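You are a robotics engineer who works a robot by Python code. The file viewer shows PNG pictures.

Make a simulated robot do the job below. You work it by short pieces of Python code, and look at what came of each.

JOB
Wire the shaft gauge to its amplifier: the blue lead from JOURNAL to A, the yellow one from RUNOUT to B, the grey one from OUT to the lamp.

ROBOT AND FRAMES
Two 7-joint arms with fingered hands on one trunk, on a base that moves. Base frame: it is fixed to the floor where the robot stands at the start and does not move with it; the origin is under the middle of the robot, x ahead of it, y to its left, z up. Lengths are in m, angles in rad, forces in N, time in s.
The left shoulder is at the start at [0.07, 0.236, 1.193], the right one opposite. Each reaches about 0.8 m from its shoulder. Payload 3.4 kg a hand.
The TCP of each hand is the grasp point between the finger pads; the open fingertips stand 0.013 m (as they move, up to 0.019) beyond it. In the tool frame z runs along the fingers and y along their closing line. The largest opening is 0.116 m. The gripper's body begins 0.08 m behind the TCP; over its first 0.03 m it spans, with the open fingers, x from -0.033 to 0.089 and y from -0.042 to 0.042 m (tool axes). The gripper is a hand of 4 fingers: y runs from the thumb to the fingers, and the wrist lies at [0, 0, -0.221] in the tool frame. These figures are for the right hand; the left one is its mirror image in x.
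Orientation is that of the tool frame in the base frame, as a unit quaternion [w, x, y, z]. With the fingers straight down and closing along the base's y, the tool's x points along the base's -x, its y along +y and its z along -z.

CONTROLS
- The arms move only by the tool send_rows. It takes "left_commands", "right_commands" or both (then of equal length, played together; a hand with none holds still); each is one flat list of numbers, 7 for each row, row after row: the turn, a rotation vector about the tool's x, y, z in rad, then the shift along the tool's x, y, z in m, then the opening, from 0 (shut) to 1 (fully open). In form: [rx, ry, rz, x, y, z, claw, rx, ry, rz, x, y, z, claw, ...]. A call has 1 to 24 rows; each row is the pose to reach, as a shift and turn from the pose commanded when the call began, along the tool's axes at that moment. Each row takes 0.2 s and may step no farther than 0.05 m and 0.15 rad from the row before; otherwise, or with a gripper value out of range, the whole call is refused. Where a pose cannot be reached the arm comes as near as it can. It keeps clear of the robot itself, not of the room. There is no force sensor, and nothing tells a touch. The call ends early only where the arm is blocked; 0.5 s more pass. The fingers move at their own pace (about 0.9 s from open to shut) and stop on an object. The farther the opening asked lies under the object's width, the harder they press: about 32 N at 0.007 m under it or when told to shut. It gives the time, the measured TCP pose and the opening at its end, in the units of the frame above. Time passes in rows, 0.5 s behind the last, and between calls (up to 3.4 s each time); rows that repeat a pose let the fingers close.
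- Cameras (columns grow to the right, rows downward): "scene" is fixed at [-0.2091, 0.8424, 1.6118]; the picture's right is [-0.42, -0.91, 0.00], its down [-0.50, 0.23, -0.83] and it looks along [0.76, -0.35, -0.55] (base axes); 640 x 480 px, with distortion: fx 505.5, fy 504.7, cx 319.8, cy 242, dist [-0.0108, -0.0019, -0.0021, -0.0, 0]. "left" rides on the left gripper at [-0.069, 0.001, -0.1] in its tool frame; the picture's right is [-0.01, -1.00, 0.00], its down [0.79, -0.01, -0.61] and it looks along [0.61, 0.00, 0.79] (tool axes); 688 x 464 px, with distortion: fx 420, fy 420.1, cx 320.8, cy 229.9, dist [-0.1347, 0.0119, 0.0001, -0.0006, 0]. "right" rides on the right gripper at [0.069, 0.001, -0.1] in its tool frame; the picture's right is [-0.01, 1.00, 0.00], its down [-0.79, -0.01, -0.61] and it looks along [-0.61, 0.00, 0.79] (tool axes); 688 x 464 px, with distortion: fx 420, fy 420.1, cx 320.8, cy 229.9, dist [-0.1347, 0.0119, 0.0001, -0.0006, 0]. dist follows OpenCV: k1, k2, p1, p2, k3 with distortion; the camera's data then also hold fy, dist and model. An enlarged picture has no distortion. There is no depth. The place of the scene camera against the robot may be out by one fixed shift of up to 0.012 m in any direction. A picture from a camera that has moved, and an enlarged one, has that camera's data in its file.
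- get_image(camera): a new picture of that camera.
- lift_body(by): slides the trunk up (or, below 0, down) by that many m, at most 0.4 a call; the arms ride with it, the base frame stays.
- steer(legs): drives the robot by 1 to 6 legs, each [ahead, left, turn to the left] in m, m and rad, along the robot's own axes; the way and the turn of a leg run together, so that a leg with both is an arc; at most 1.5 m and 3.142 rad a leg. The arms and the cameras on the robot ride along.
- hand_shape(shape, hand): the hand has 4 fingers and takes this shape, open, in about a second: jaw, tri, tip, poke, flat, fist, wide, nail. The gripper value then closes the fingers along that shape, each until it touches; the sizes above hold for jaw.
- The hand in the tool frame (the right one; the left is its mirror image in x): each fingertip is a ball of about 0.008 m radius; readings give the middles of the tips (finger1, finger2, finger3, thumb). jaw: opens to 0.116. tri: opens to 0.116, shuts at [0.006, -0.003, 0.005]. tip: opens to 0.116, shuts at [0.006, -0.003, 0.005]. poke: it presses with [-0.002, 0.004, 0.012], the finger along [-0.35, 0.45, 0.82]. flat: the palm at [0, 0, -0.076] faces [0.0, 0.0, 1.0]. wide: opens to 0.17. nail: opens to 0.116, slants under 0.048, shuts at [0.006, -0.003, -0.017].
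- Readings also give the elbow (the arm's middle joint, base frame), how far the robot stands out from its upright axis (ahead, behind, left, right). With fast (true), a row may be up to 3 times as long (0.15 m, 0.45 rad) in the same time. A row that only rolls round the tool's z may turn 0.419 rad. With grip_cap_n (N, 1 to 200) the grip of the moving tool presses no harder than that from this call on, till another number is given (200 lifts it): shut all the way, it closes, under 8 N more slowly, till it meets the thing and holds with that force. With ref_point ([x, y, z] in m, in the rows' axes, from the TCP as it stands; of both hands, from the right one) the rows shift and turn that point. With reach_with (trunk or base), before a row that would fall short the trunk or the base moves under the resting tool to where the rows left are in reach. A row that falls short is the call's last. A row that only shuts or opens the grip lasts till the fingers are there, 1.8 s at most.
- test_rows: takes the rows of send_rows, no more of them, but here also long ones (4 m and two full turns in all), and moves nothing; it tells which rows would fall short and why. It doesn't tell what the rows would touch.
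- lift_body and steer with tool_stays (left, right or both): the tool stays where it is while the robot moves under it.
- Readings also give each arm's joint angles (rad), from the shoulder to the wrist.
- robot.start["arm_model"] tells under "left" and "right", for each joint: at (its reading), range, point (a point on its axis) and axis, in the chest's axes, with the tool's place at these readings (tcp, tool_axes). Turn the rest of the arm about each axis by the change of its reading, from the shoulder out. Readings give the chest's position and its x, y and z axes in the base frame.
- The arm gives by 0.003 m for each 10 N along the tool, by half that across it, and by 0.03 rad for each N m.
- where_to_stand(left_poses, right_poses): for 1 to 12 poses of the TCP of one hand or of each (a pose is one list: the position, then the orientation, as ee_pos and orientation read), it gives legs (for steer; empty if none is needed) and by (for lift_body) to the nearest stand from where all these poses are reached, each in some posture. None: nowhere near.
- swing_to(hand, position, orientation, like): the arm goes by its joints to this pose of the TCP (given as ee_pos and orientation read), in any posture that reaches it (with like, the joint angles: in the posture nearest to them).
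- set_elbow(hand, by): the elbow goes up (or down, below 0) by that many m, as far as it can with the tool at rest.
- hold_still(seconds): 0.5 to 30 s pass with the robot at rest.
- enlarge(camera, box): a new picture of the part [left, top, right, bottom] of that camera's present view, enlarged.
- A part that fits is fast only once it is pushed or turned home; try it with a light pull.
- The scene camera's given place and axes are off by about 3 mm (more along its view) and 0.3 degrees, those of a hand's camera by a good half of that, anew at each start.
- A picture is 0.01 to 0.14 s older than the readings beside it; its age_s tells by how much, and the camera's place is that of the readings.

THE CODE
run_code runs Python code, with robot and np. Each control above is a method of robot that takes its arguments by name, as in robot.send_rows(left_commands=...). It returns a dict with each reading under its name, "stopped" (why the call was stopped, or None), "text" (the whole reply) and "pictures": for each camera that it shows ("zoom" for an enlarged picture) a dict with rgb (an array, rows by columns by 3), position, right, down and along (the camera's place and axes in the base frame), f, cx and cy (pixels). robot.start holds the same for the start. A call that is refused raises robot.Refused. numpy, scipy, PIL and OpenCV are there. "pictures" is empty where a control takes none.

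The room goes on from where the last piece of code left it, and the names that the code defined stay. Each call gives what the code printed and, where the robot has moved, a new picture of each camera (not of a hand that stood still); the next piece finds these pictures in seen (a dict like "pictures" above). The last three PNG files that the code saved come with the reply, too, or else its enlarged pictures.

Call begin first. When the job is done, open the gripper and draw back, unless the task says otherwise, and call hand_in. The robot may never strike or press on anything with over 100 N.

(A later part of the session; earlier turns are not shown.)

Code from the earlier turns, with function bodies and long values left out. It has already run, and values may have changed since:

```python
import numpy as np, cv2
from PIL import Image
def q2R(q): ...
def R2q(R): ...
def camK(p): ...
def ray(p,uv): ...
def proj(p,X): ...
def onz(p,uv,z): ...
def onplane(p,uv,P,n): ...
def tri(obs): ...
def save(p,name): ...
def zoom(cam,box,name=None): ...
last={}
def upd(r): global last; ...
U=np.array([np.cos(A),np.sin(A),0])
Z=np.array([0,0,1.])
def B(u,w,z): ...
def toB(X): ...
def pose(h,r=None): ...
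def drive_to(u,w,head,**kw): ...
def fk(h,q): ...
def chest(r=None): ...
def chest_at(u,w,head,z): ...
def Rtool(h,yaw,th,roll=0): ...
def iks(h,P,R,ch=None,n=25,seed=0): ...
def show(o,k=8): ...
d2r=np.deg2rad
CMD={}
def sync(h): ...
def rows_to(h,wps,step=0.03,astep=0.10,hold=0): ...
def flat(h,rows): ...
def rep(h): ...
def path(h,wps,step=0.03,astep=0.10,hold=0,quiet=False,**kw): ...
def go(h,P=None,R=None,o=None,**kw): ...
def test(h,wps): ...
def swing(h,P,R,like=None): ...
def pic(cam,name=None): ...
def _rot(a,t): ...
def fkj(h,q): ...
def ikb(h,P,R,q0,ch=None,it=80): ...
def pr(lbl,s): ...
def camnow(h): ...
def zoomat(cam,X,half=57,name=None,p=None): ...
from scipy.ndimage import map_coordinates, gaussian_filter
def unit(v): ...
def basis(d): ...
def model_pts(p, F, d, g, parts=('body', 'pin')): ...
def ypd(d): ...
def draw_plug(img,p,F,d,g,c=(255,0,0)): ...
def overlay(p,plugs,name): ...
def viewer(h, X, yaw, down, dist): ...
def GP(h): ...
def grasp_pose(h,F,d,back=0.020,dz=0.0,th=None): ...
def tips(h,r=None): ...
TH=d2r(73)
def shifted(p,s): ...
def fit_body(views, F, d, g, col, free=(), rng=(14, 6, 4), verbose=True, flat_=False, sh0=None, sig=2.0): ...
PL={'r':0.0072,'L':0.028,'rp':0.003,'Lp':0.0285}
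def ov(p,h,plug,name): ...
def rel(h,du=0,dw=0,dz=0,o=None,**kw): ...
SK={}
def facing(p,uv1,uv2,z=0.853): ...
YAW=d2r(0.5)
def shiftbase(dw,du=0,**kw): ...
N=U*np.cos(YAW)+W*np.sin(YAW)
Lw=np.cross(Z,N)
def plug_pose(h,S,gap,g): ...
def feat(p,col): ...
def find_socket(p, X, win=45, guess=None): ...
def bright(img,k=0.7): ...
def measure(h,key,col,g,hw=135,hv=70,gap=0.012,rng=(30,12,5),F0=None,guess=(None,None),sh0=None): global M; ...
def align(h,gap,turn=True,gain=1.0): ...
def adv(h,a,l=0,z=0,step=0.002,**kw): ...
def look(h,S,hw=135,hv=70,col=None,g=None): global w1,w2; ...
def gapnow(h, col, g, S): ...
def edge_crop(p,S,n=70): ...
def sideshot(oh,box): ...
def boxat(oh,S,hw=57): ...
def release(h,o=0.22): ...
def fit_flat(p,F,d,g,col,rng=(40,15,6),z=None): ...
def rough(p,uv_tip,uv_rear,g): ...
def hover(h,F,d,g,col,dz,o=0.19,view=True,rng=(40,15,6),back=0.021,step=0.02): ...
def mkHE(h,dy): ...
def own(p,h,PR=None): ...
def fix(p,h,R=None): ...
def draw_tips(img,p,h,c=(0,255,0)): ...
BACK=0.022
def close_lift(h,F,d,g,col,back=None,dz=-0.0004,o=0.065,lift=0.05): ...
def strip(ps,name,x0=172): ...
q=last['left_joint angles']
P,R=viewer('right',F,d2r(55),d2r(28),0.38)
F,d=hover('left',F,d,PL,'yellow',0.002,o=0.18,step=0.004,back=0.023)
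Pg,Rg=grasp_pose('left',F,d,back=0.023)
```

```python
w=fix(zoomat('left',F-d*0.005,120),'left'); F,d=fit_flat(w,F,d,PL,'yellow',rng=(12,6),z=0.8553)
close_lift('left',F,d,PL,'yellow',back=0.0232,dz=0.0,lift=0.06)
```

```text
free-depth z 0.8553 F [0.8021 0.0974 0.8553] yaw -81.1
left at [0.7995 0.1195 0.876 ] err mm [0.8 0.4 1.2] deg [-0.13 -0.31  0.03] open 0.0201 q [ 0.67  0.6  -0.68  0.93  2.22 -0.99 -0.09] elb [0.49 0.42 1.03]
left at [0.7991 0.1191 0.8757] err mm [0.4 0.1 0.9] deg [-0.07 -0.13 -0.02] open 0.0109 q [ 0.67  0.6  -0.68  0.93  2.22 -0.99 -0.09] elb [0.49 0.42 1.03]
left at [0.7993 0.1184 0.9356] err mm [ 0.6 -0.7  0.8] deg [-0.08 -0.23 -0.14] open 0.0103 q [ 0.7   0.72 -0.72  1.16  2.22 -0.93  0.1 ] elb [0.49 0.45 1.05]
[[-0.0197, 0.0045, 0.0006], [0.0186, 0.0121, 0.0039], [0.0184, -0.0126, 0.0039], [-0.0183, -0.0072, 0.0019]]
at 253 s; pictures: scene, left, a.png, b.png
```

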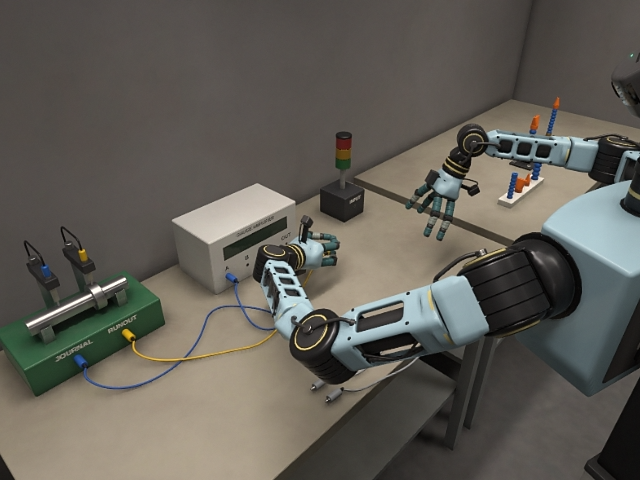

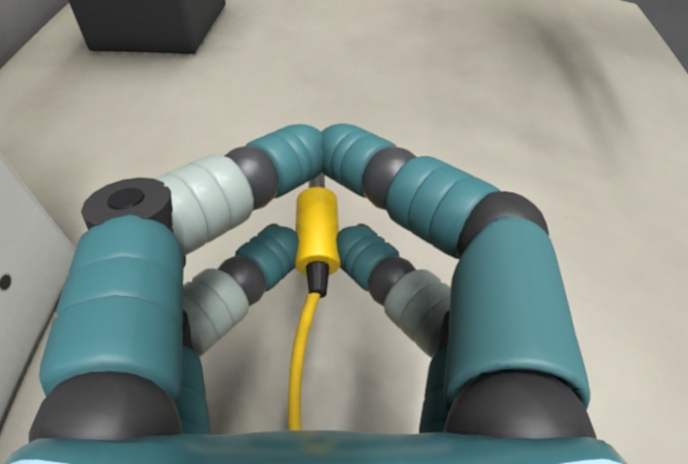

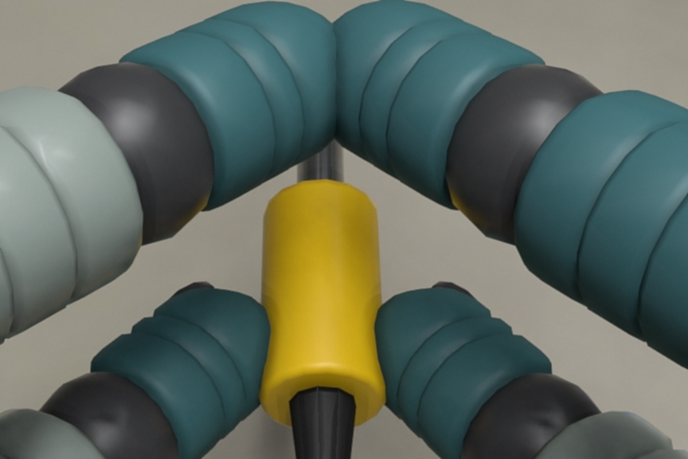

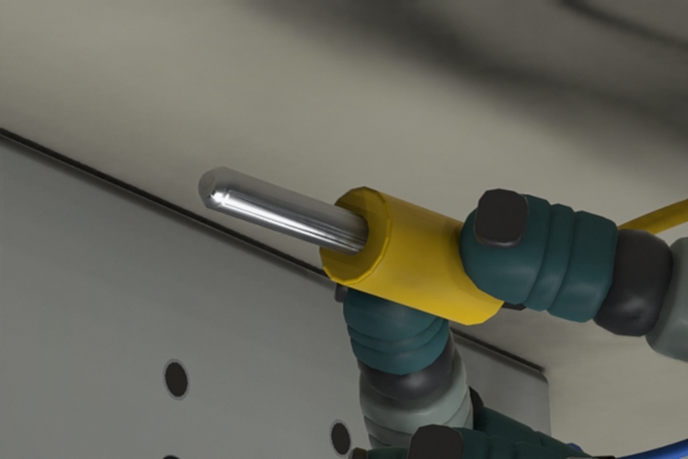

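```python
rel('right',-0.02,0,0.12,quiet=True)
go('left',B(.76,.125,.99),Rtool('left',d2r(-70),TH),step=0.015)
r=drive_to(0.15,0.16,0.005); r=drive_to(0.167,0.16,0.005); sync('left'); sync('right'); rep('right'); rep('left')
path('left',[(B(.79,.29,.98),Rtool('left',d2r(-25),TH),0.065),(B(.81,.272,.96),Rtool('left',YAW,TH),0.065)],step=0.02,astep=0.08)
```

```text
left at [0.7587 0.1248 0.9901] err mm [-1.3 -0.2  0.1] deg [-0.19 -0.05 -0.  ] open 0.0103 q [ 0.57  1.04 -0.75  1.72  2.12 -0.5   0.5 ] elb [0.45 0.52 1.08]
robot at [0.146  0.1611] 0.0010000000000000009
robot at [0.1725 0.1563] 0.0030000000000000027
right at [0.712  0.0975 1.0913] err mm [0. 0. 0.] deg [0. 0. 0.] open 0.1155 q [ 1.59  0.59 -1.3   1.52 -1.44  1.45  1.24] elb [ 0.48 -0.2   1.21]
left at [0.7511 0.3363 0.9889] err mm [0. 0. 0.] deg [0. 0. 0.] open 0.0068 q [ 0.57  1.04 -0.75  1.71  2.12 -0.5   0.49] elb [0.34 0.62 1.08]
left at [0.811  0.2732 0.9599] err mm [ 1.   1.2 -0.1] deg [ 0.17 -0.23  0.05] open 0.0068 q [ 0.34  0.21 -0.58  1.74 -0.46 -0.89  2.39] elb [0.35 0.44 0.95]
at 266 s; pictures: scene, right, left
```

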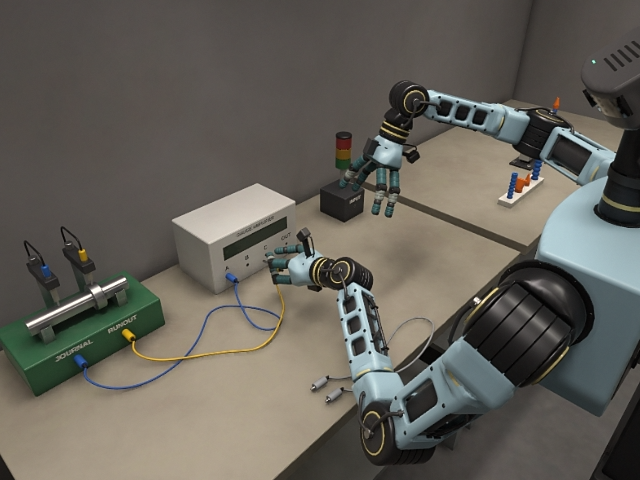

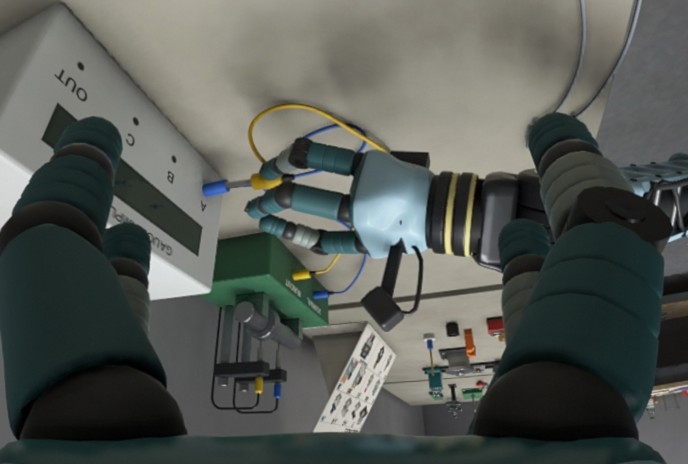

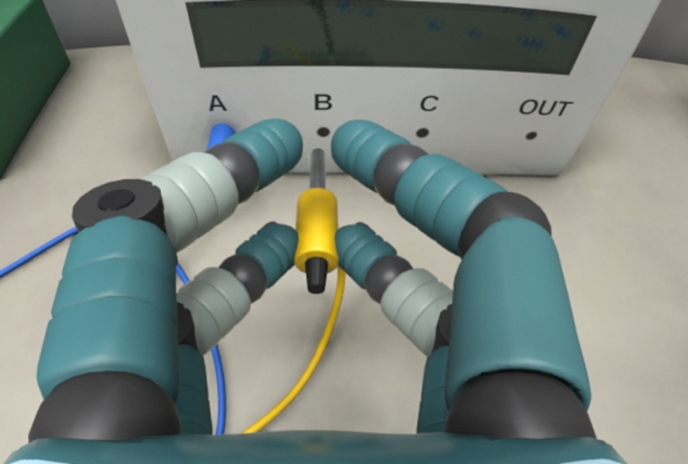

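```python
SK['B']=B(0.925,0.272,0.890)
P,R=viewer('right',SK['B']-U*0.02,d2r(60),d2r(20),0.33); print(toB(P))
path('right',[(P+B(-0.03,0,0.06),R,1.0),(P,R,1.0)])
Pi,Ri=plug_pose('left',SK['B'],0.020,PL)
path('left',[(Pi-N*0.02+Z*0.02,Ri,0.065),(Pi+Z*0.004,Ri,0.065)],step=0.01)
measure('left','B','yellow',PL,rng=(40,20,10,5));
```

```text
[0.8067 0.0997 0.9552]
right at [0.8062 0.1005 0.9553] err mm [-0.5  0.8  0.1] deg [ 0.26 -0.03 -0.03] open 0.1155 q [ 1.33  0.47 -1.36  1.18 -1.59  1.05  1.16] elb [ 0.49 -0.17  1.15]
left at [0.8566 0.27   0.914 ] err mm [ 0.5 -1.4  1.4] deg [ 0.17 -0.23  0.05] open 0.007 q [ 0.44  0.13 -0.57  1.41 -0.56 -0.7   2.5 ] elb [0.38 0.42 0.96]
F [0.8776 0.2715 0.8908] yaw 0.6 pitch -6.5 {} med res px 0.62 shift mm [array([ 0.9, -0.3,  0. ])]
socket [0.9248 0.2713 0.8888] [0.0017, 0.0017] | socket - tip mm: along 18.4 left -0.6 up 1.3
at 271 s; pictures: scene, right, left, a.png, b.png
```

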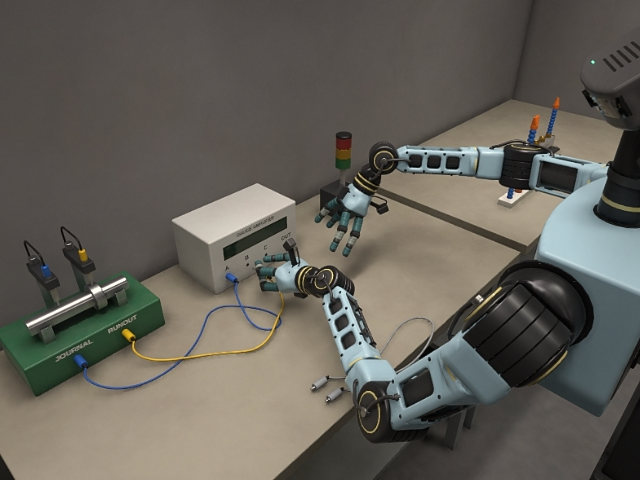

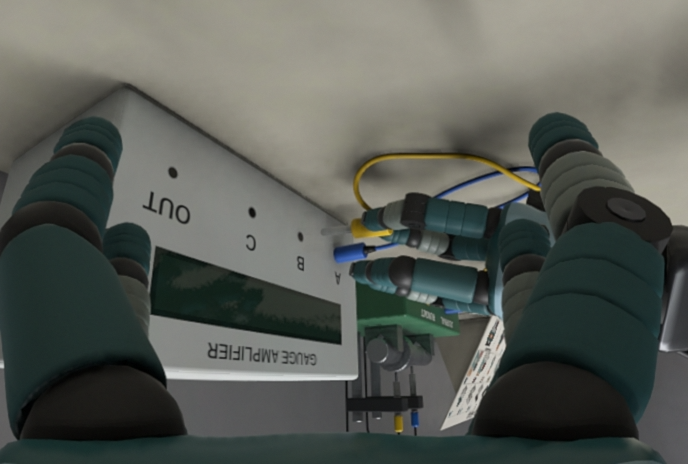

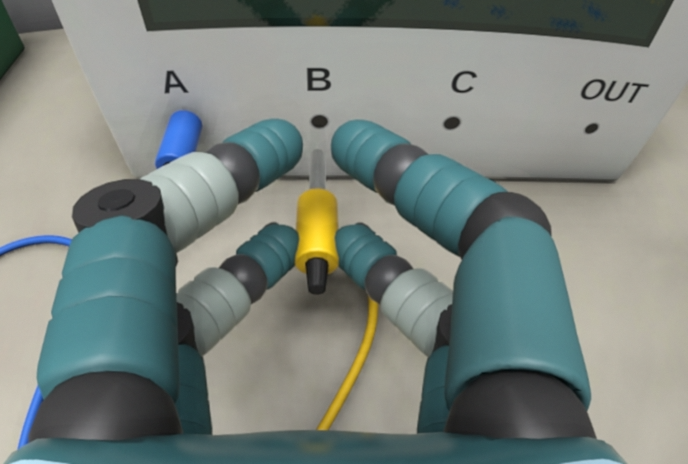

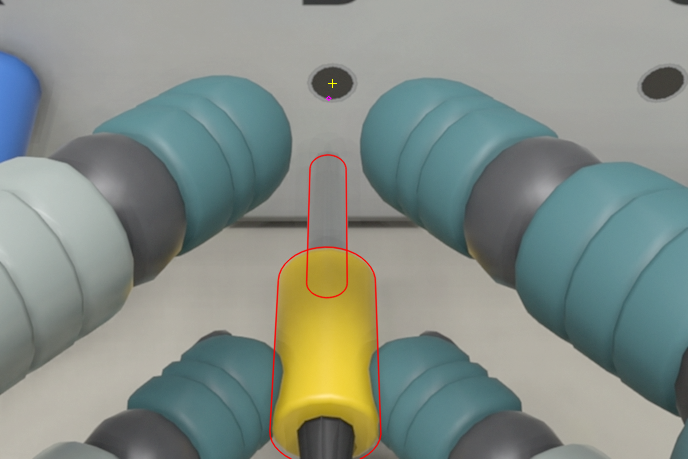

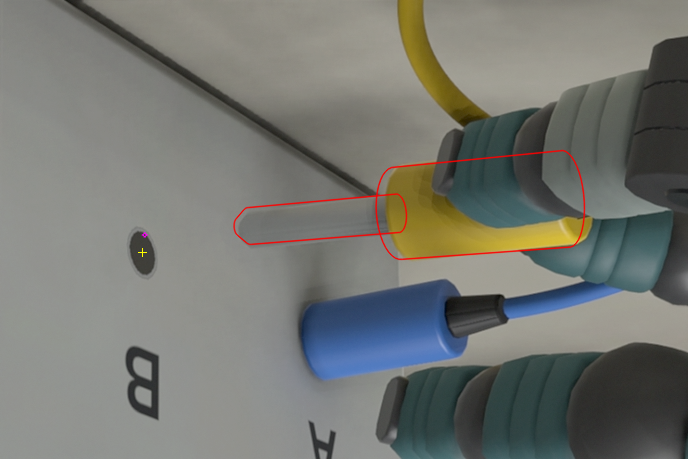

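```python
SK['B']=M['S'].copy()
def inhand(h):
    P,R=CMD[h]; return R.T@(M['F']-P),R.T@M['d']
IH=inhand('left')
def measure2(h,key,col,g,IH,hw=140,hv=70,rng=(25,10,5),guess=(None,None),sig=0.05):
    global M
    oh='left' if h=='right' else 'right'
    P0,R0=CMD[h]; F=P0+R0@IH[0]; d=R0@IH[1]
    S=SK[key]; C=(F-d*g['L']+S)/2
    w1=fix(zoomat(h,C-d*0.003,hw),h); w2=fix(zoomat(oh,C,hv),oh)
    s1=find_socket(w1,S,guess=guess[0]); s2=find_socket(w2,S,guess=guess[1])
    X,e=tri([(w1,s1),(w2,s2)])
    o1,v1_=ray(w1,s1); X1=o1+v1_*((X-o1)@v1_); o2,v2_=ray(w2,s2); X2=o2+v2_*((X1-o2)@v2_)
    w2=shifted(w2,X1-X2)
    F,d,g2,sh=fit_body([w1,w2],F,d,g,col,rng=rng,sig=sig,free=('r','L'))
    T=F+d*g['Lp']; off=X1-T
    print('socket',toB(X1),e,'| socket - tip mm: along %.1f left %.1f up %.1f'%(off@N*1e3,off@Lw*1e3,off[2]*1e3))
    for p,s_,n in((w1,s1,'a.png'),(w2,s2,'b.png')):
        img=bright(p['rgb']); draw_plug(img,p,F,d,g2); cv2.drawMarker(img,(int(round(s_[0])),int(round(s_[1]))),(255,255,0),cv2.MARKER_CROSS,9,1)
        e_=proj(p,F+d*((X1-F)@N)/(d@N)); cv2.circle(img,(int(e_[0]*16),int(e_[1]*16)),32,(255,0,255),1,cv2.LINE_AA,4)
        Image.fromarray(img).save(n)
    M=dict(F=F,d=d,S=X1,T=T,w1=w1,w2=w2,s1=s1,s2=s2,P=P0,R=R0); return M
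align('left',0.009)
measure2('left','B','yellow',PL,IH);
```

```text
left at [0.8633 0.2714 0.9086] err mm [0.3 0.5 0.6] deg [ 0.1  -0.19 -0.02] open 0.0069 q [ 0.4   0.08 -0.52  1.32 -0.84 -0.55  2.7 ] elb [0.37 0.4  0.96]
F [0.8865 0.2712 0.8891] yaw 1.0 pitch -0.2 {'r': np.float64(0.00699), 'L': np.float64(0.0285)} med res px 0.49 shift mm [array([ 0., -0.,  0.])]
socket [0.9254 0.2712 0.8889] [0.0014, 0.0014] | socket - tip mm: along 9.9 left -0.6 up -0.1
at 272 s; pictures: scene, left, a.png, b.png
```

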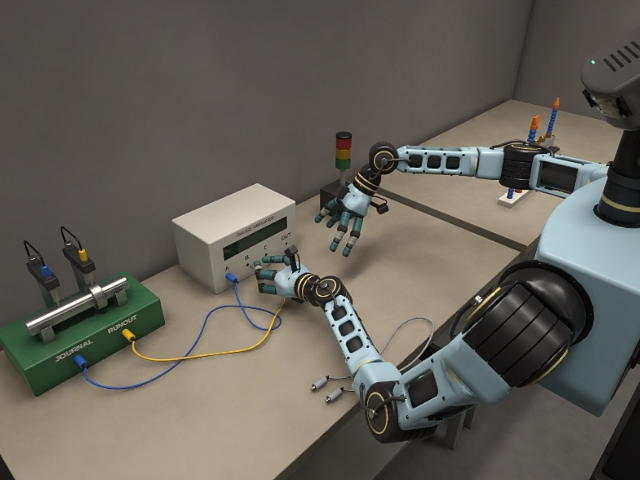

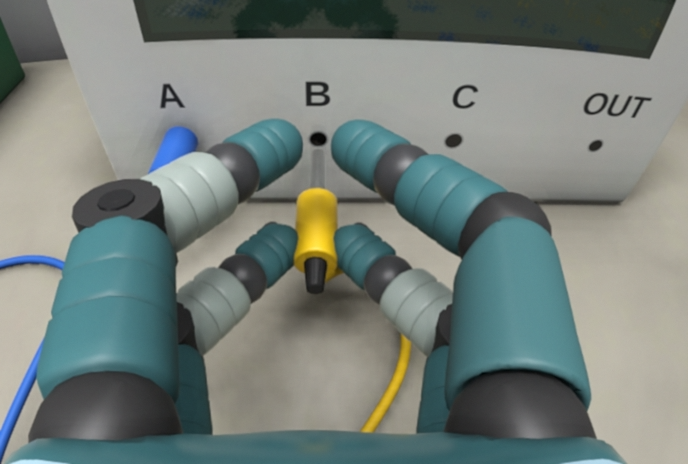

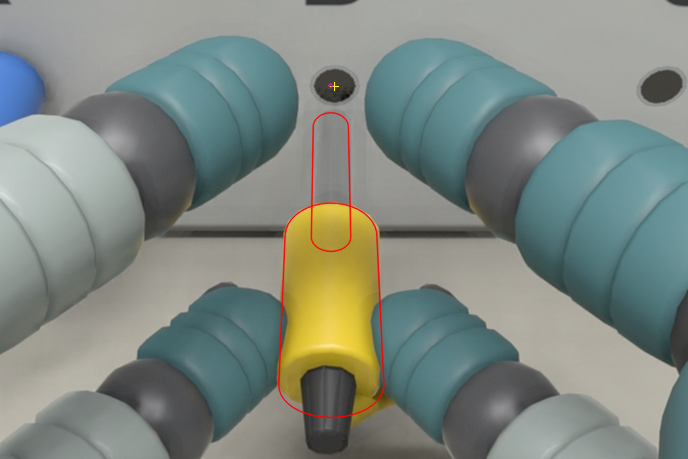

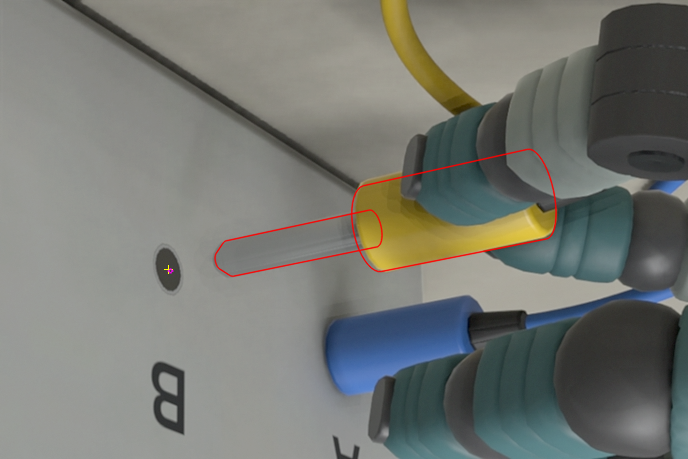

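```python
IH=inhand('left')
align('left',0.0045,turn=False)
measure2('left','B','yellow',PL,IH);
```

```text
left at [0.8678 0.2715 0.9088] err mm [-0.6  1.1  0.8] deg [ 0.03 -0.17  0.07] open 0.0069 q [ 0.4   0.04 -0.47  1.29 -0.86 -0.51  2.66] elb [0.37 0.39 0.96]
F [0.8918 0.2705 0.8895] yaw 0.1 pitch 0.3 {'r': np.float64(0.00688), 'L': np.float64(0.02808)} med res px 0.58 shift mm [array([ 0., -0.,  0.])]
socket [0.9252 0.2702 0.8899] [0.0011, 0.0011] | socket - tip mm: along 4.4 left -0.3 up 0.3
at 273 s; pictures: scene, left, a.png, b.png
```

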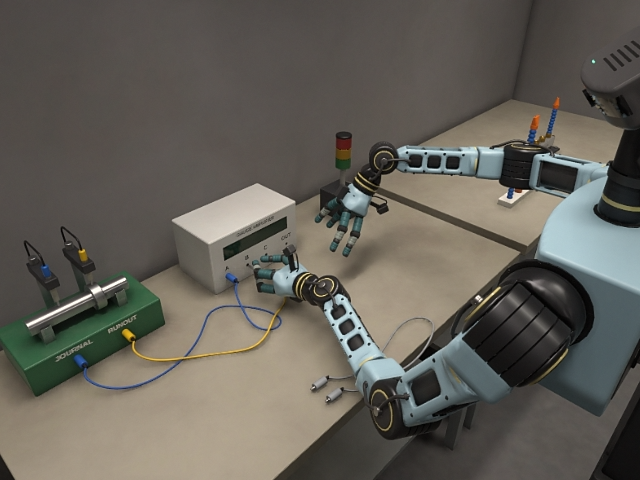

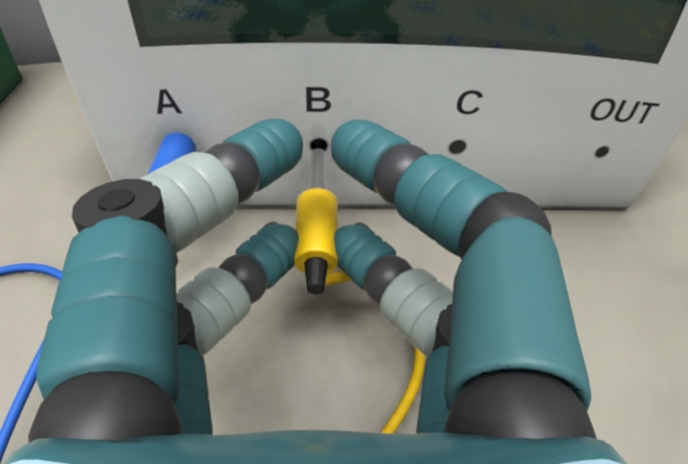

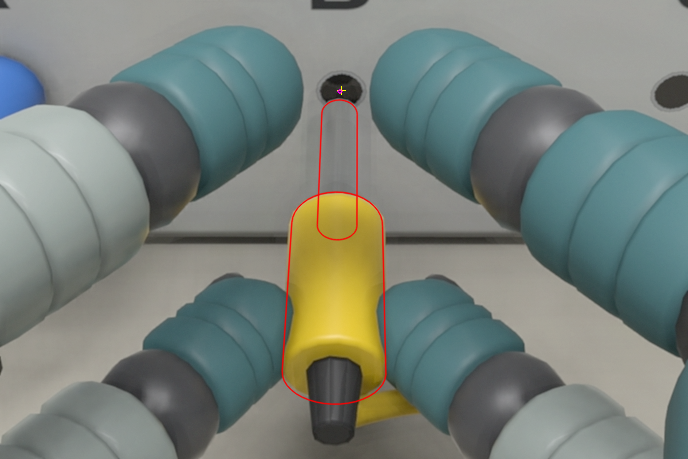

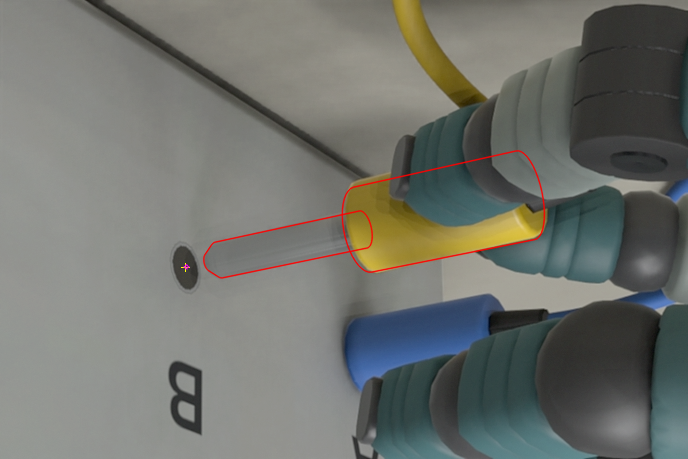

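```python
SKm=M['S'].copy(); Phome=CMD['left'][0]+N*((M['S']-M['F'])@N)
adv('left',0.009,-0.0002,0.0001); adv('left',0.014)
look('left',SKm); print('to home',(Phome-CMD['left'][0])@N)
```

```text
left at [0.878  0.2695 0.9085] err mm [ 0.6 -0.8  0.4] deg [ 0.03 -0.17  0.07] open 0.0069 q [ 0.44  0.02 -0.46  1.23 -0.88 -0.49  2.68] elb [0.38 0.39 0.96]
left at [0.8919 0.2715 0.9084] err mm [0.5 1.1 0.3] deg [ 0.04 -0.09  0.08] open 0.0074 q [ 0.48 -0.   -0.44  1.15 -0.9  -0.46  2.7 ] elb [0.39 0.38 0.97]
[[-0.0191, 0.0118, 0.0049], [0.0194, 0.0122, 0.0049], [0.0193, -0.0122, 0.0056], [-0.0175, -0.012, 0.0045]]
to home 0.010373616862457182
at 276 s; pictures: scene, left, a.png, b.png
```

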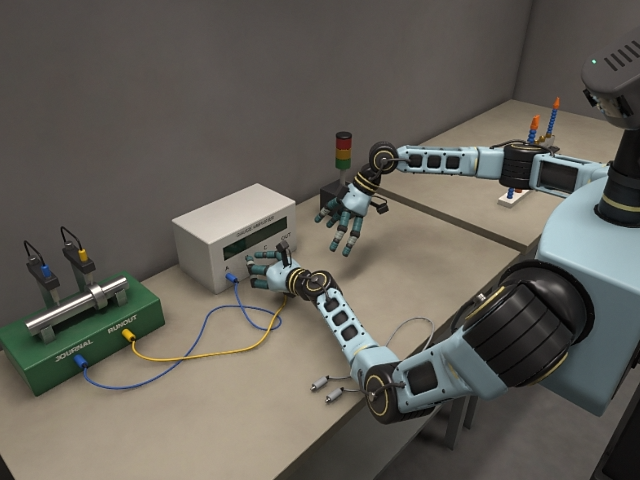

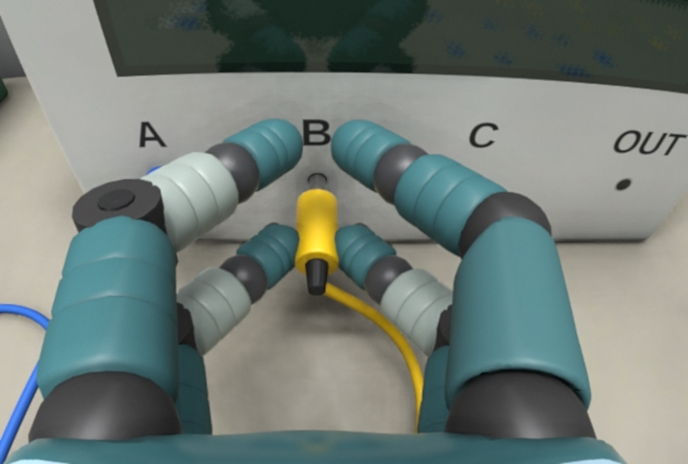

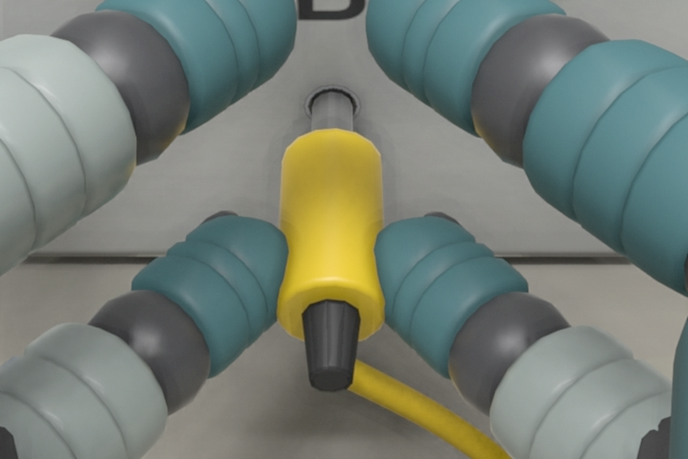

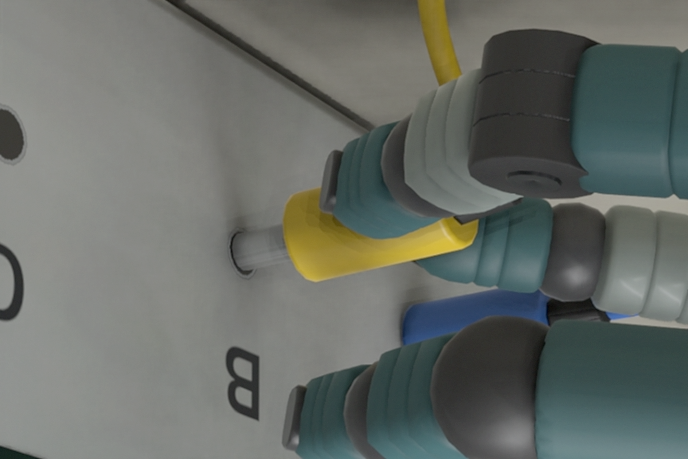

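```python
bx=boxat('right',SKm); ps=[]
for a in [0.013,0.002,0.002,0.0015]:
    adv('left',a,step=0.0015); ps.append(zoom('right',bx))
strip(ps,'a.png'); print(last['left_fingertips'])
```

```text
left at [0.9024 0.2714 0.9072] err mm [-2.   0.9 -0.9] deg [0.13 0.31 0.25] open 0.0074 q [ 0.52 -0.06 -0.37  1.07 -0.94 -0.41  2.67] elb [0.4  0.37 0.97]
left at [0.9022 0.2705 0.9087] err mm [-4.2 -0.   0.6] deg [0.11 0.23 0.24] open 0.0074 q [ 0.52 -0.06 -0.37  1.06 -0.94 -0.41  2.68] elb [0.4  0.37 0.98]
left at [0.905  0.2698 0.9086] err mm [-3.4 -0.7  0.5] deg [0.04 0.33 0.18] open 0.0072 q [ 0.53 -0.06 -0.37  1.05 -0.94 -0.4   2.68] elb [0.4  0.36 0.98]
left at [0.9052 0.2696 0.9086] err mm [-4.7 -0.9  0.5] deg [0.11 0.23 0.24] open 0.0066 q [ 0.54 -0.07 -0.36  1.04 -0.95 -0.4   2.68] elb [0.4  0.37 0.98]
[[-0.0191, 0.0118, 0.0049], [0.0194, 0.0122, 0.0049], [0.0193, -0.0122, 0.0056], [-0.0175, -0.012, 0.0045]]
at 280 s; pictures: scene, left, a.png
```

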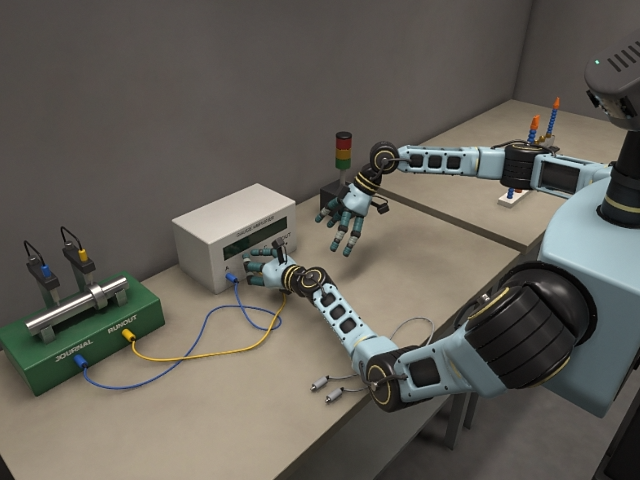

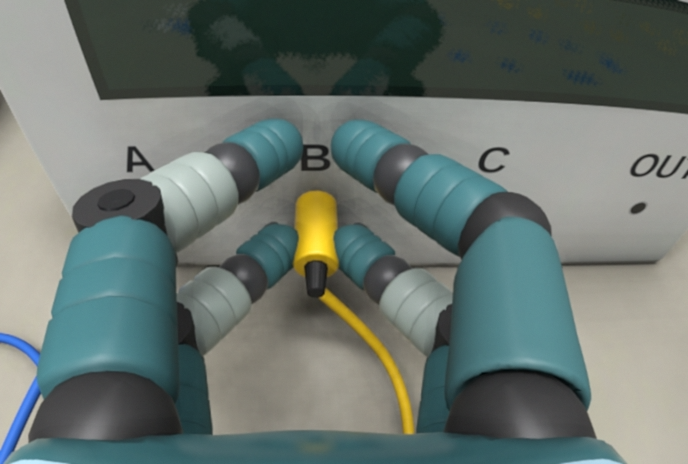

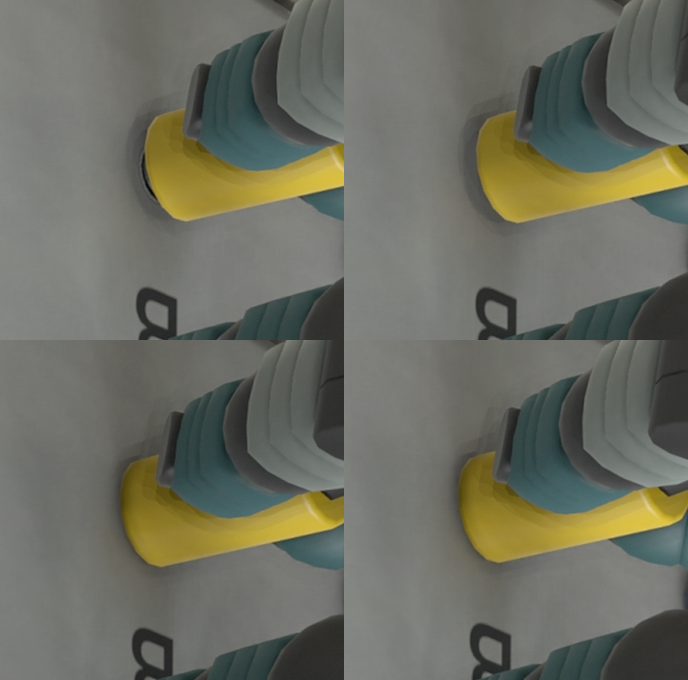

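```python
ps=[]
adv('left',-0.007,-0.0004,step=0.002); ps.append(zoom('right',bx))
adv('left',0.0065,step=0.002); ps.append(zoom('right',bx))
adv('left',-0.004,step=0.002); ps.append(zoom('right',bx))
release('left',o=0.19)
ps.append(zoom('right',bx))
strip(ps,'a.png')
rel('left',-0.02,0,0.03,quiet=True); go('left',o=0.8,hold=2,quiet=True)
```

```text
left at [0.904  0.2708 0.9102] err mm [1.1 0.8 2.1] deg [0.07 0.07 0.08] open 0.0064 q [ 0.52 -0.06 -0.37  1.08 -0.94 -0.4   2.67] elb [0.39 0.37 0.98]
left at [0.9048 0.2707 0.9084] err mm [-4.6  0.6  0.3] deg [-0.03  0.42  0.09] open 0.0073 q [ 0.54 -0.07 -0.36  1.04 -0.95 -0.4   2.68] elb [0.4  0.37 0.98]
left at [0.9047 0.2696 0.9093] err mm [-0.7 -0.4  1.2] deg [-0.    0.08  0.17] open 0.0072 q [ 0.52 -0.07 -0.36  1.06 -0.95 -0.4   2.67] elb [0.4  0.37 0.98]
left at [0.8375 0.2701 0.98  ] err mm [2.1 0.6 1.9] deg [ 0.11 -0.1  -0.  ] open 0.02 q [ 0.32  0.05 -0.44  1.64 -0.6  -0.7   2.32] elb [0.35 0.4  0.95]
at 290 s; pictures: scene, left, a.png
```

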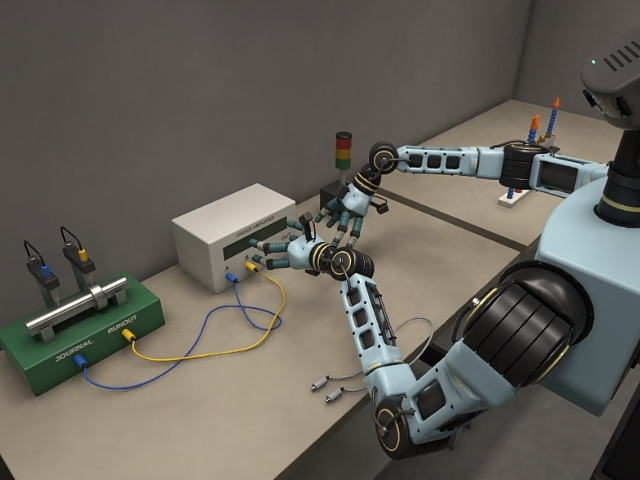

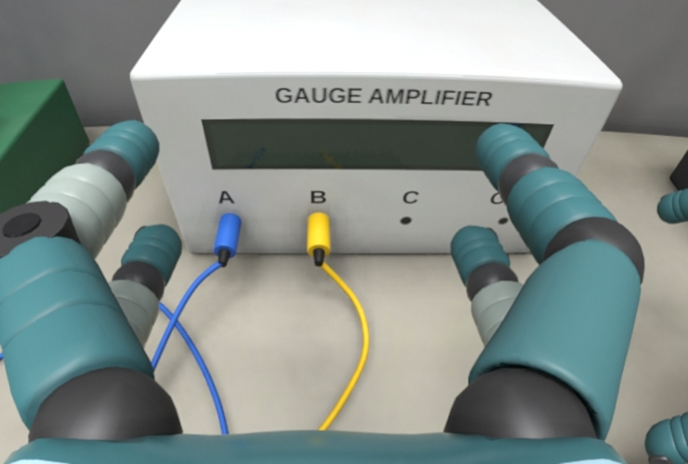

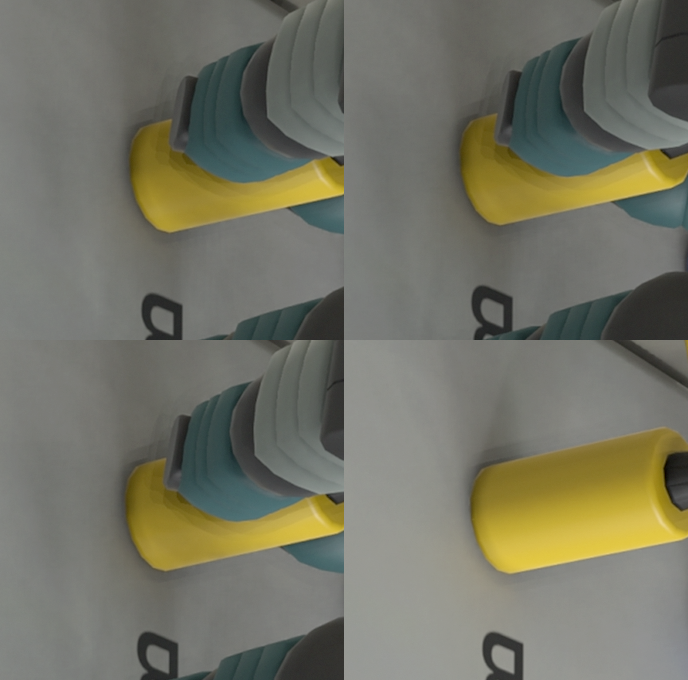

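```python
P,R=CMD['right']
path('right',[(P+B(-0.05,0,0.08),R,1.0),(B(.63,-.08,1.14),Rtool('left',d2r(70),d2r(25)),1.0)])
path('left',[(B(.77,.28,1.04),Rtool('left',d2r(-25),TH),1.0),(B(.68,.31,1.10),Rtool('left',d2r(-62),d2r(62)),1.0)],step=0.02,astep=0.08)
P=B(.62,.40,1.14); Rv=Rtool('right',d2r(-70),d2r(25))
s=ikb('left',P,Rv,[1.6,1.25,-1.2,1.9,-1.2,1.55,1.1]); pr('l',s)
swing('left',P,Rv,s[2])
P=B(.66,.05,1.09); R=Rtool('right',d2r(80),d2r(62))
s=ikb('right',P,R,[0.8,0.9,-0.8,1.8,1.9,-0.9,0.7]); pr('r',s)
swing('right',P,R,s[2])
r=drive_to(0.15,0.40,0.003); sync('left'); sync('right'); rep('right'); rep('left')
```

```text
right at [ 0.6297 -0.0795  1.1407] err mm [-0.3  0.5  0.7] deg [0.1  0.03 0.16] open 0.1155 q [ 1.56  1.19 -1.1   1.86 -1.23  1.62  1.1 ] elb [ 0.37 -0.32  1.21]
left at [0.6799 0.3112 1.1013] err mm [-0.1  1.2  1.3] deg [ 0.07 -0.08 -0.02] open 0.116 q [ 0.58  1.02 -0.36  2.01  1.73 -1.02  1.08] elb [0.34 0.62 1.09]
l err0.000 m0.47 [ 1.82  1.24 -1.41  1.88 -1.14  1.54  1.06] elb [0.35 0.64 1.23]
left at [0.6203 0.4009 1.1401] err mm [0.3 0.9 0.1] deg [-0.41  0.   -0.17] open 0.116 q [ 1.78  1.24 -1.36  1.89 -1.15  1.54  1.07] elb [0.35 0.65 1.23]
r err0.000 m0.66 [ 0.8   0.96 -0.63  1.86  1.97 -1.12  0.77] elb [ 0.38 -0.29  1.1 ]
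right at [0.6609 0.0503 1.0898] err mm [ 0.9  0.3 -0.2] deg [ 0.1   0.15 -0.26] open 0.1155 q [ 0.79  0.97 -0.61  1.87  1.97 -1.12  0.78] elb [ 0.37 -0.29  1.1 ]
robot at [0.1452 0.4044] -0.006000000000000005
right at [0.6362 0.2928 1.0915] err mm [0. 0. 0.] deg [0. 0. 0.] open 0.1155 q [ 0.79  0.97 -0.61  1.87  1.97 -1.12  0.78] elb [ 0.35 -0.05  1.1 ]
left at [0.5994 0.6417 1.1402] err mm [0. 0. 0.] deg [0. 0. 0.] open 0.116 q [ 1.78  1.24 -1.36  1.88 -1.15  1.55  1.07] elb [0.33 0.89 1.23]
at 307 s; pictures: scene, right, left
```

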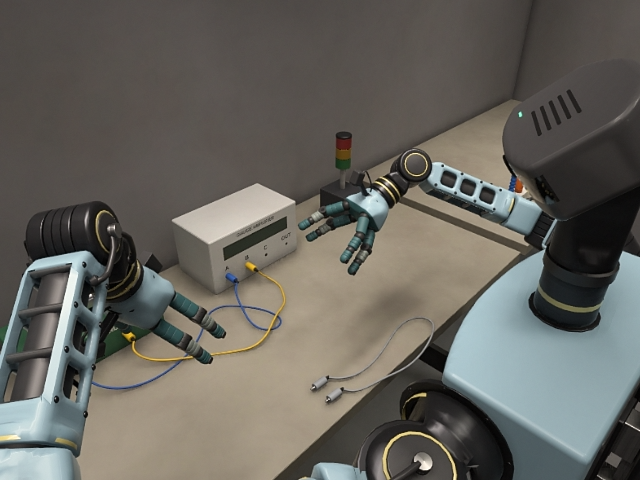

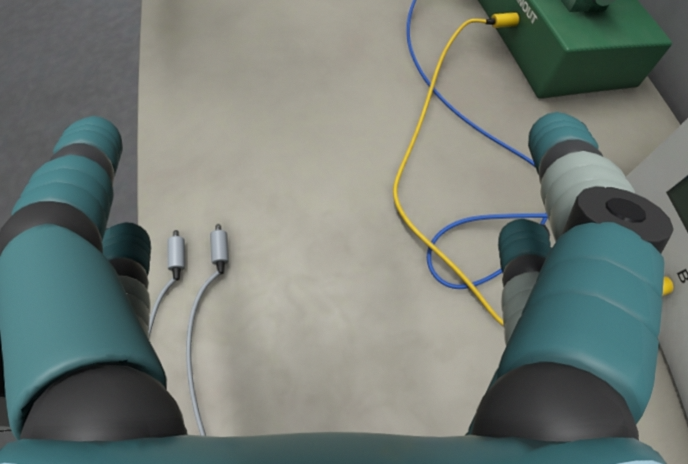

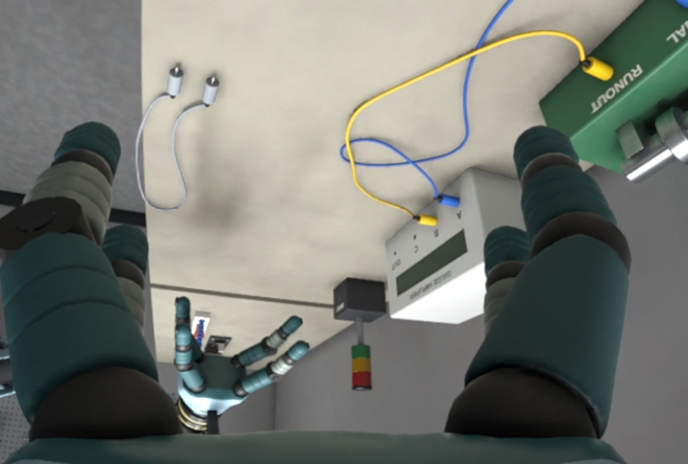

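```python
PG={'r':0.0072,'L':0.028,'rp':0.003,'Lp':0.010}
F,d=rough(own(seen['right'],'right'),(218,224),(222,273),PG); print(toB(F),ypd(d))
P,R=viewer('left',F,d2r(-100),d2r(22),0.36); print(toB(P)); pr('v',ikb('left',P,R,last['left_joint angles']))
go('left',P,R,astep=0.08)
Pg,Rg=grasp_pose('right',F,d,dz=0.12); go('right',Pg,Rg,o=0.5,astep=0.08)
Pg,Rg=grasp_pose('right',F,d,dz=0.04); go('right',Pg,Rg,astep=0.08)
w1=fix(zoomat('right',F-d*0.01,80,'a.png'),'right'); w2=fix(zoomat('left',F,57,'b.png'),'left')
for uv in [(344,230),(200,100),(500,100),(344,420)]: print(w1['rgb'][uv[1],uv[0]],w2['rgb'][uv[1],uv[0]])
```

```text
len 0.04752533880364782
[0.5611 0.4043 0.8573] (np.float64(89.20943151090103), np.float64(0.0))
[0.601  0.6245 0.9406]
v err0.000 m0.72 [ 1.28  1.14 -1.42  1.72 -1.2   1.29  0.3 ] elb [0.35 0.87 1.16]
left at [0.6002 0.622  0.9416] err mm [-0.8 -2.5  1. ] deg [-0.12  0.18 -0.22] open 0.116 q [ 1.41  1.15 -1.56  1.73 -1.15  1.25  0.3 ] elb [0.35 0.87 1.18]
right at [0.5595 0.3819 0.9953] err mm [-1.3 -3.7 -1.5] deg [ 0.11 -0.14 -0.02] open 0.0565 q [ 0.45  0.83 -0.69  1.98  1.96 -0.9   0.47] elb [ 0.32 -0.02  1.03]
right at [0.5605 0.3838 0.9143] err mm [-0.4 -1.8 -2.5] deg [ 0.05 -0.06  0.03] open 0.0572 q [ 0.34  0.74 -0.73  1.8   1.98 -0.91  0.22] elb [ 0.31 -0.01  1.01]
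[144 152 158] [50 52 54]
[148 146 136] [167 163 149]
[149 145 135] [165 160 148]
[32 32 32] [102  98  90]
at 313 s; pictures: scene, right, left, a.png, b.png
```

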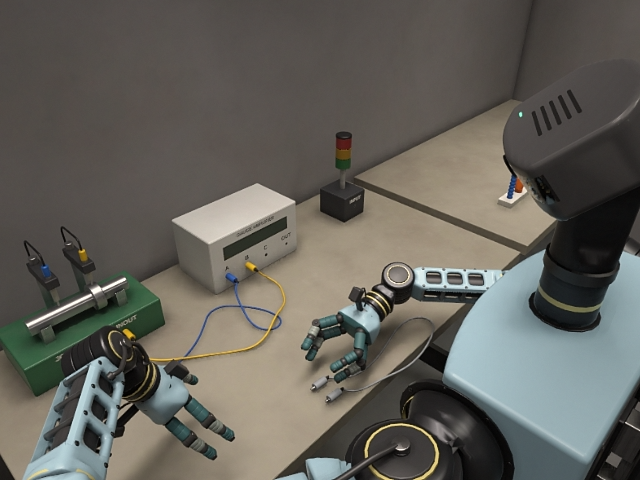

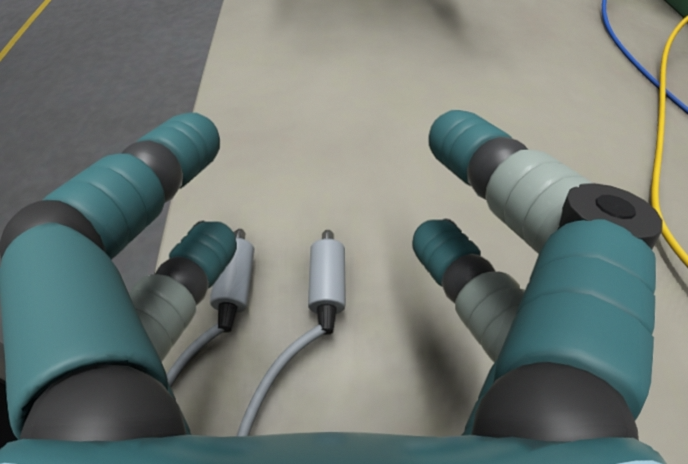

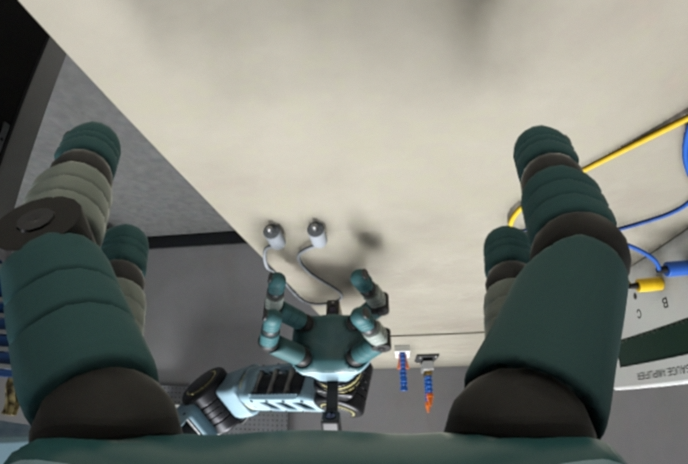

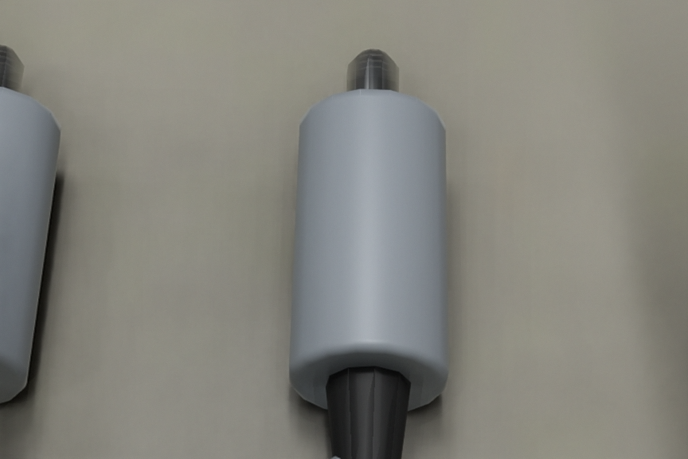

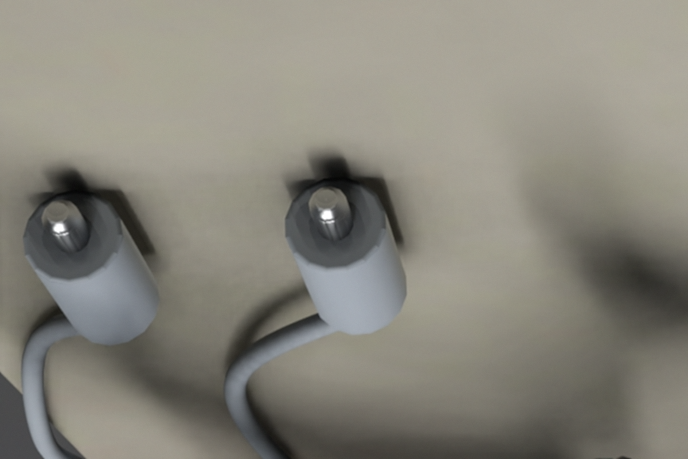

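```python
def feat(p,col):
    im=p['rgb'].astype(float); R_,G_,B_=im[...,0],im[...,1],im[...,2]; s=im.sum(2)+30
    if col=='blue': f=np.clip((B_-G_)/s,0.02,0.16)*2.5
    elif col=='yellow': f=np.clip(((R_+G_)/2-B_)/s,0.08,0.3)*2
    else:
        im=cv2.GaussianBlur(im,(0,0),1.0); R_,G_,B_=im[...,0],im[...,1],im[...,2]; s=im.sum(2)+30
        f=np.clip((B_-R_)/s,-0.025,0.03)*7-np.clip((G_-R_)/s-0.035,0,0.05)*10
    return gaussian_filter(f,0.8)
PG['rp']=0.0025
o_=fit_body([w1,w2],F,d,PG,'grey',rng=(30,12,5),free=('r','L'),flat_=True)
overlay(w1,[o_[:3]],'a.png');overlay(shifted(w2,o_[3][1]),[o_[:3]],'b.png')
F,d=fit_flat(w1,o_[0],o_[1],PG,'grey',rng=(10,5))
```

```text
F [0.5626 0.4068 0.8614] yaw 87.8 pitch -0.0 {'r': np.float64(0.00725), 'L': np.float64(0.02784)} med res px 0.37 shift mm [array([ 2.3, -0.6,  6.4])]
free-depth z 0.8631 F [0.5627 0.4094 0.8573] yaw 87.8
at 313 s; pictures: a.png, b.png
```

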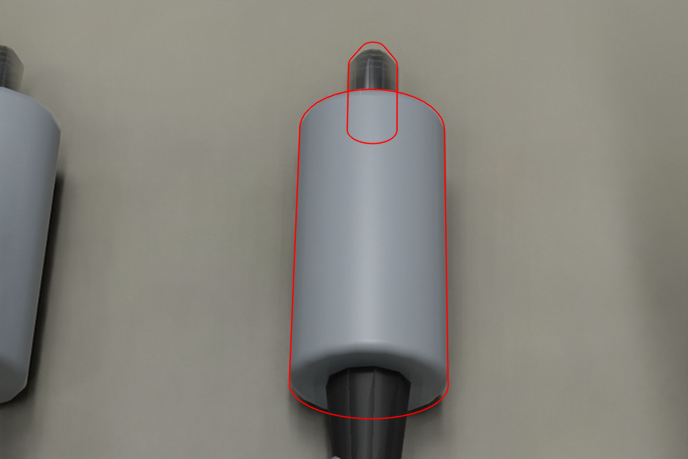

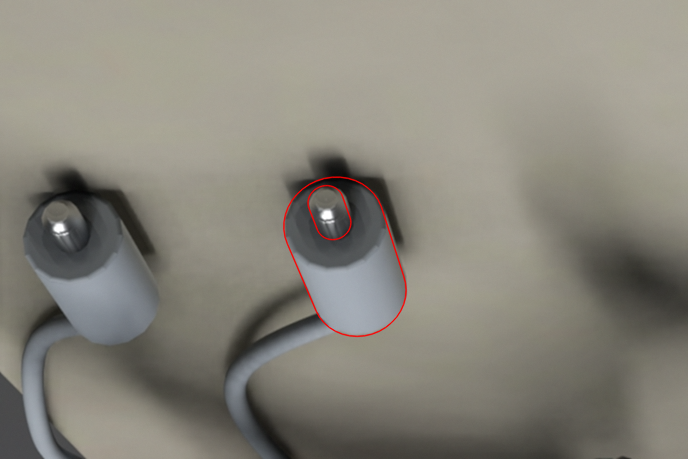

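```python
PG['Lp']=0.0092
go('right',o=0.19,hold=3,quiet=True)
F,d=hover('right',F,d,PG,'grey',0.020,step=0.008,back=0.0235)
F,d=hover('right',F,d,PG,'grey',0.008,step=0.004,back=0.0235,rng=(25,10,5))
```

```text
right at [0.5621 0.3847 0.8963] err mm [ 0.3 -2.5 -0.5] deg [0.19 0.13 0.12] open 0.0216 q [ 0.32  0.72 -0.74  1.76  1.97 -0.88  0.18] elb [0.3 0.  1. ]
free-depth z 0.8612 F [0.5621 0.4079 0.8573] yaw 87.7
right at [0.5633 0.3836 0.8832] err mm [ 2.1 -2.1 -1.6] deg [0.3  0.09 0.2 ] open 0.0216 q [ 0.3   0.7  -0.74  1.72  1.98 -0.89  0.14] elb [0.3  0.01 0.99]
free-depth z 0.8608 F [0.5601 0.4071 0.8573] yaw 87.6
at 316 s; pictures: scene, right, a.png, b.png
```

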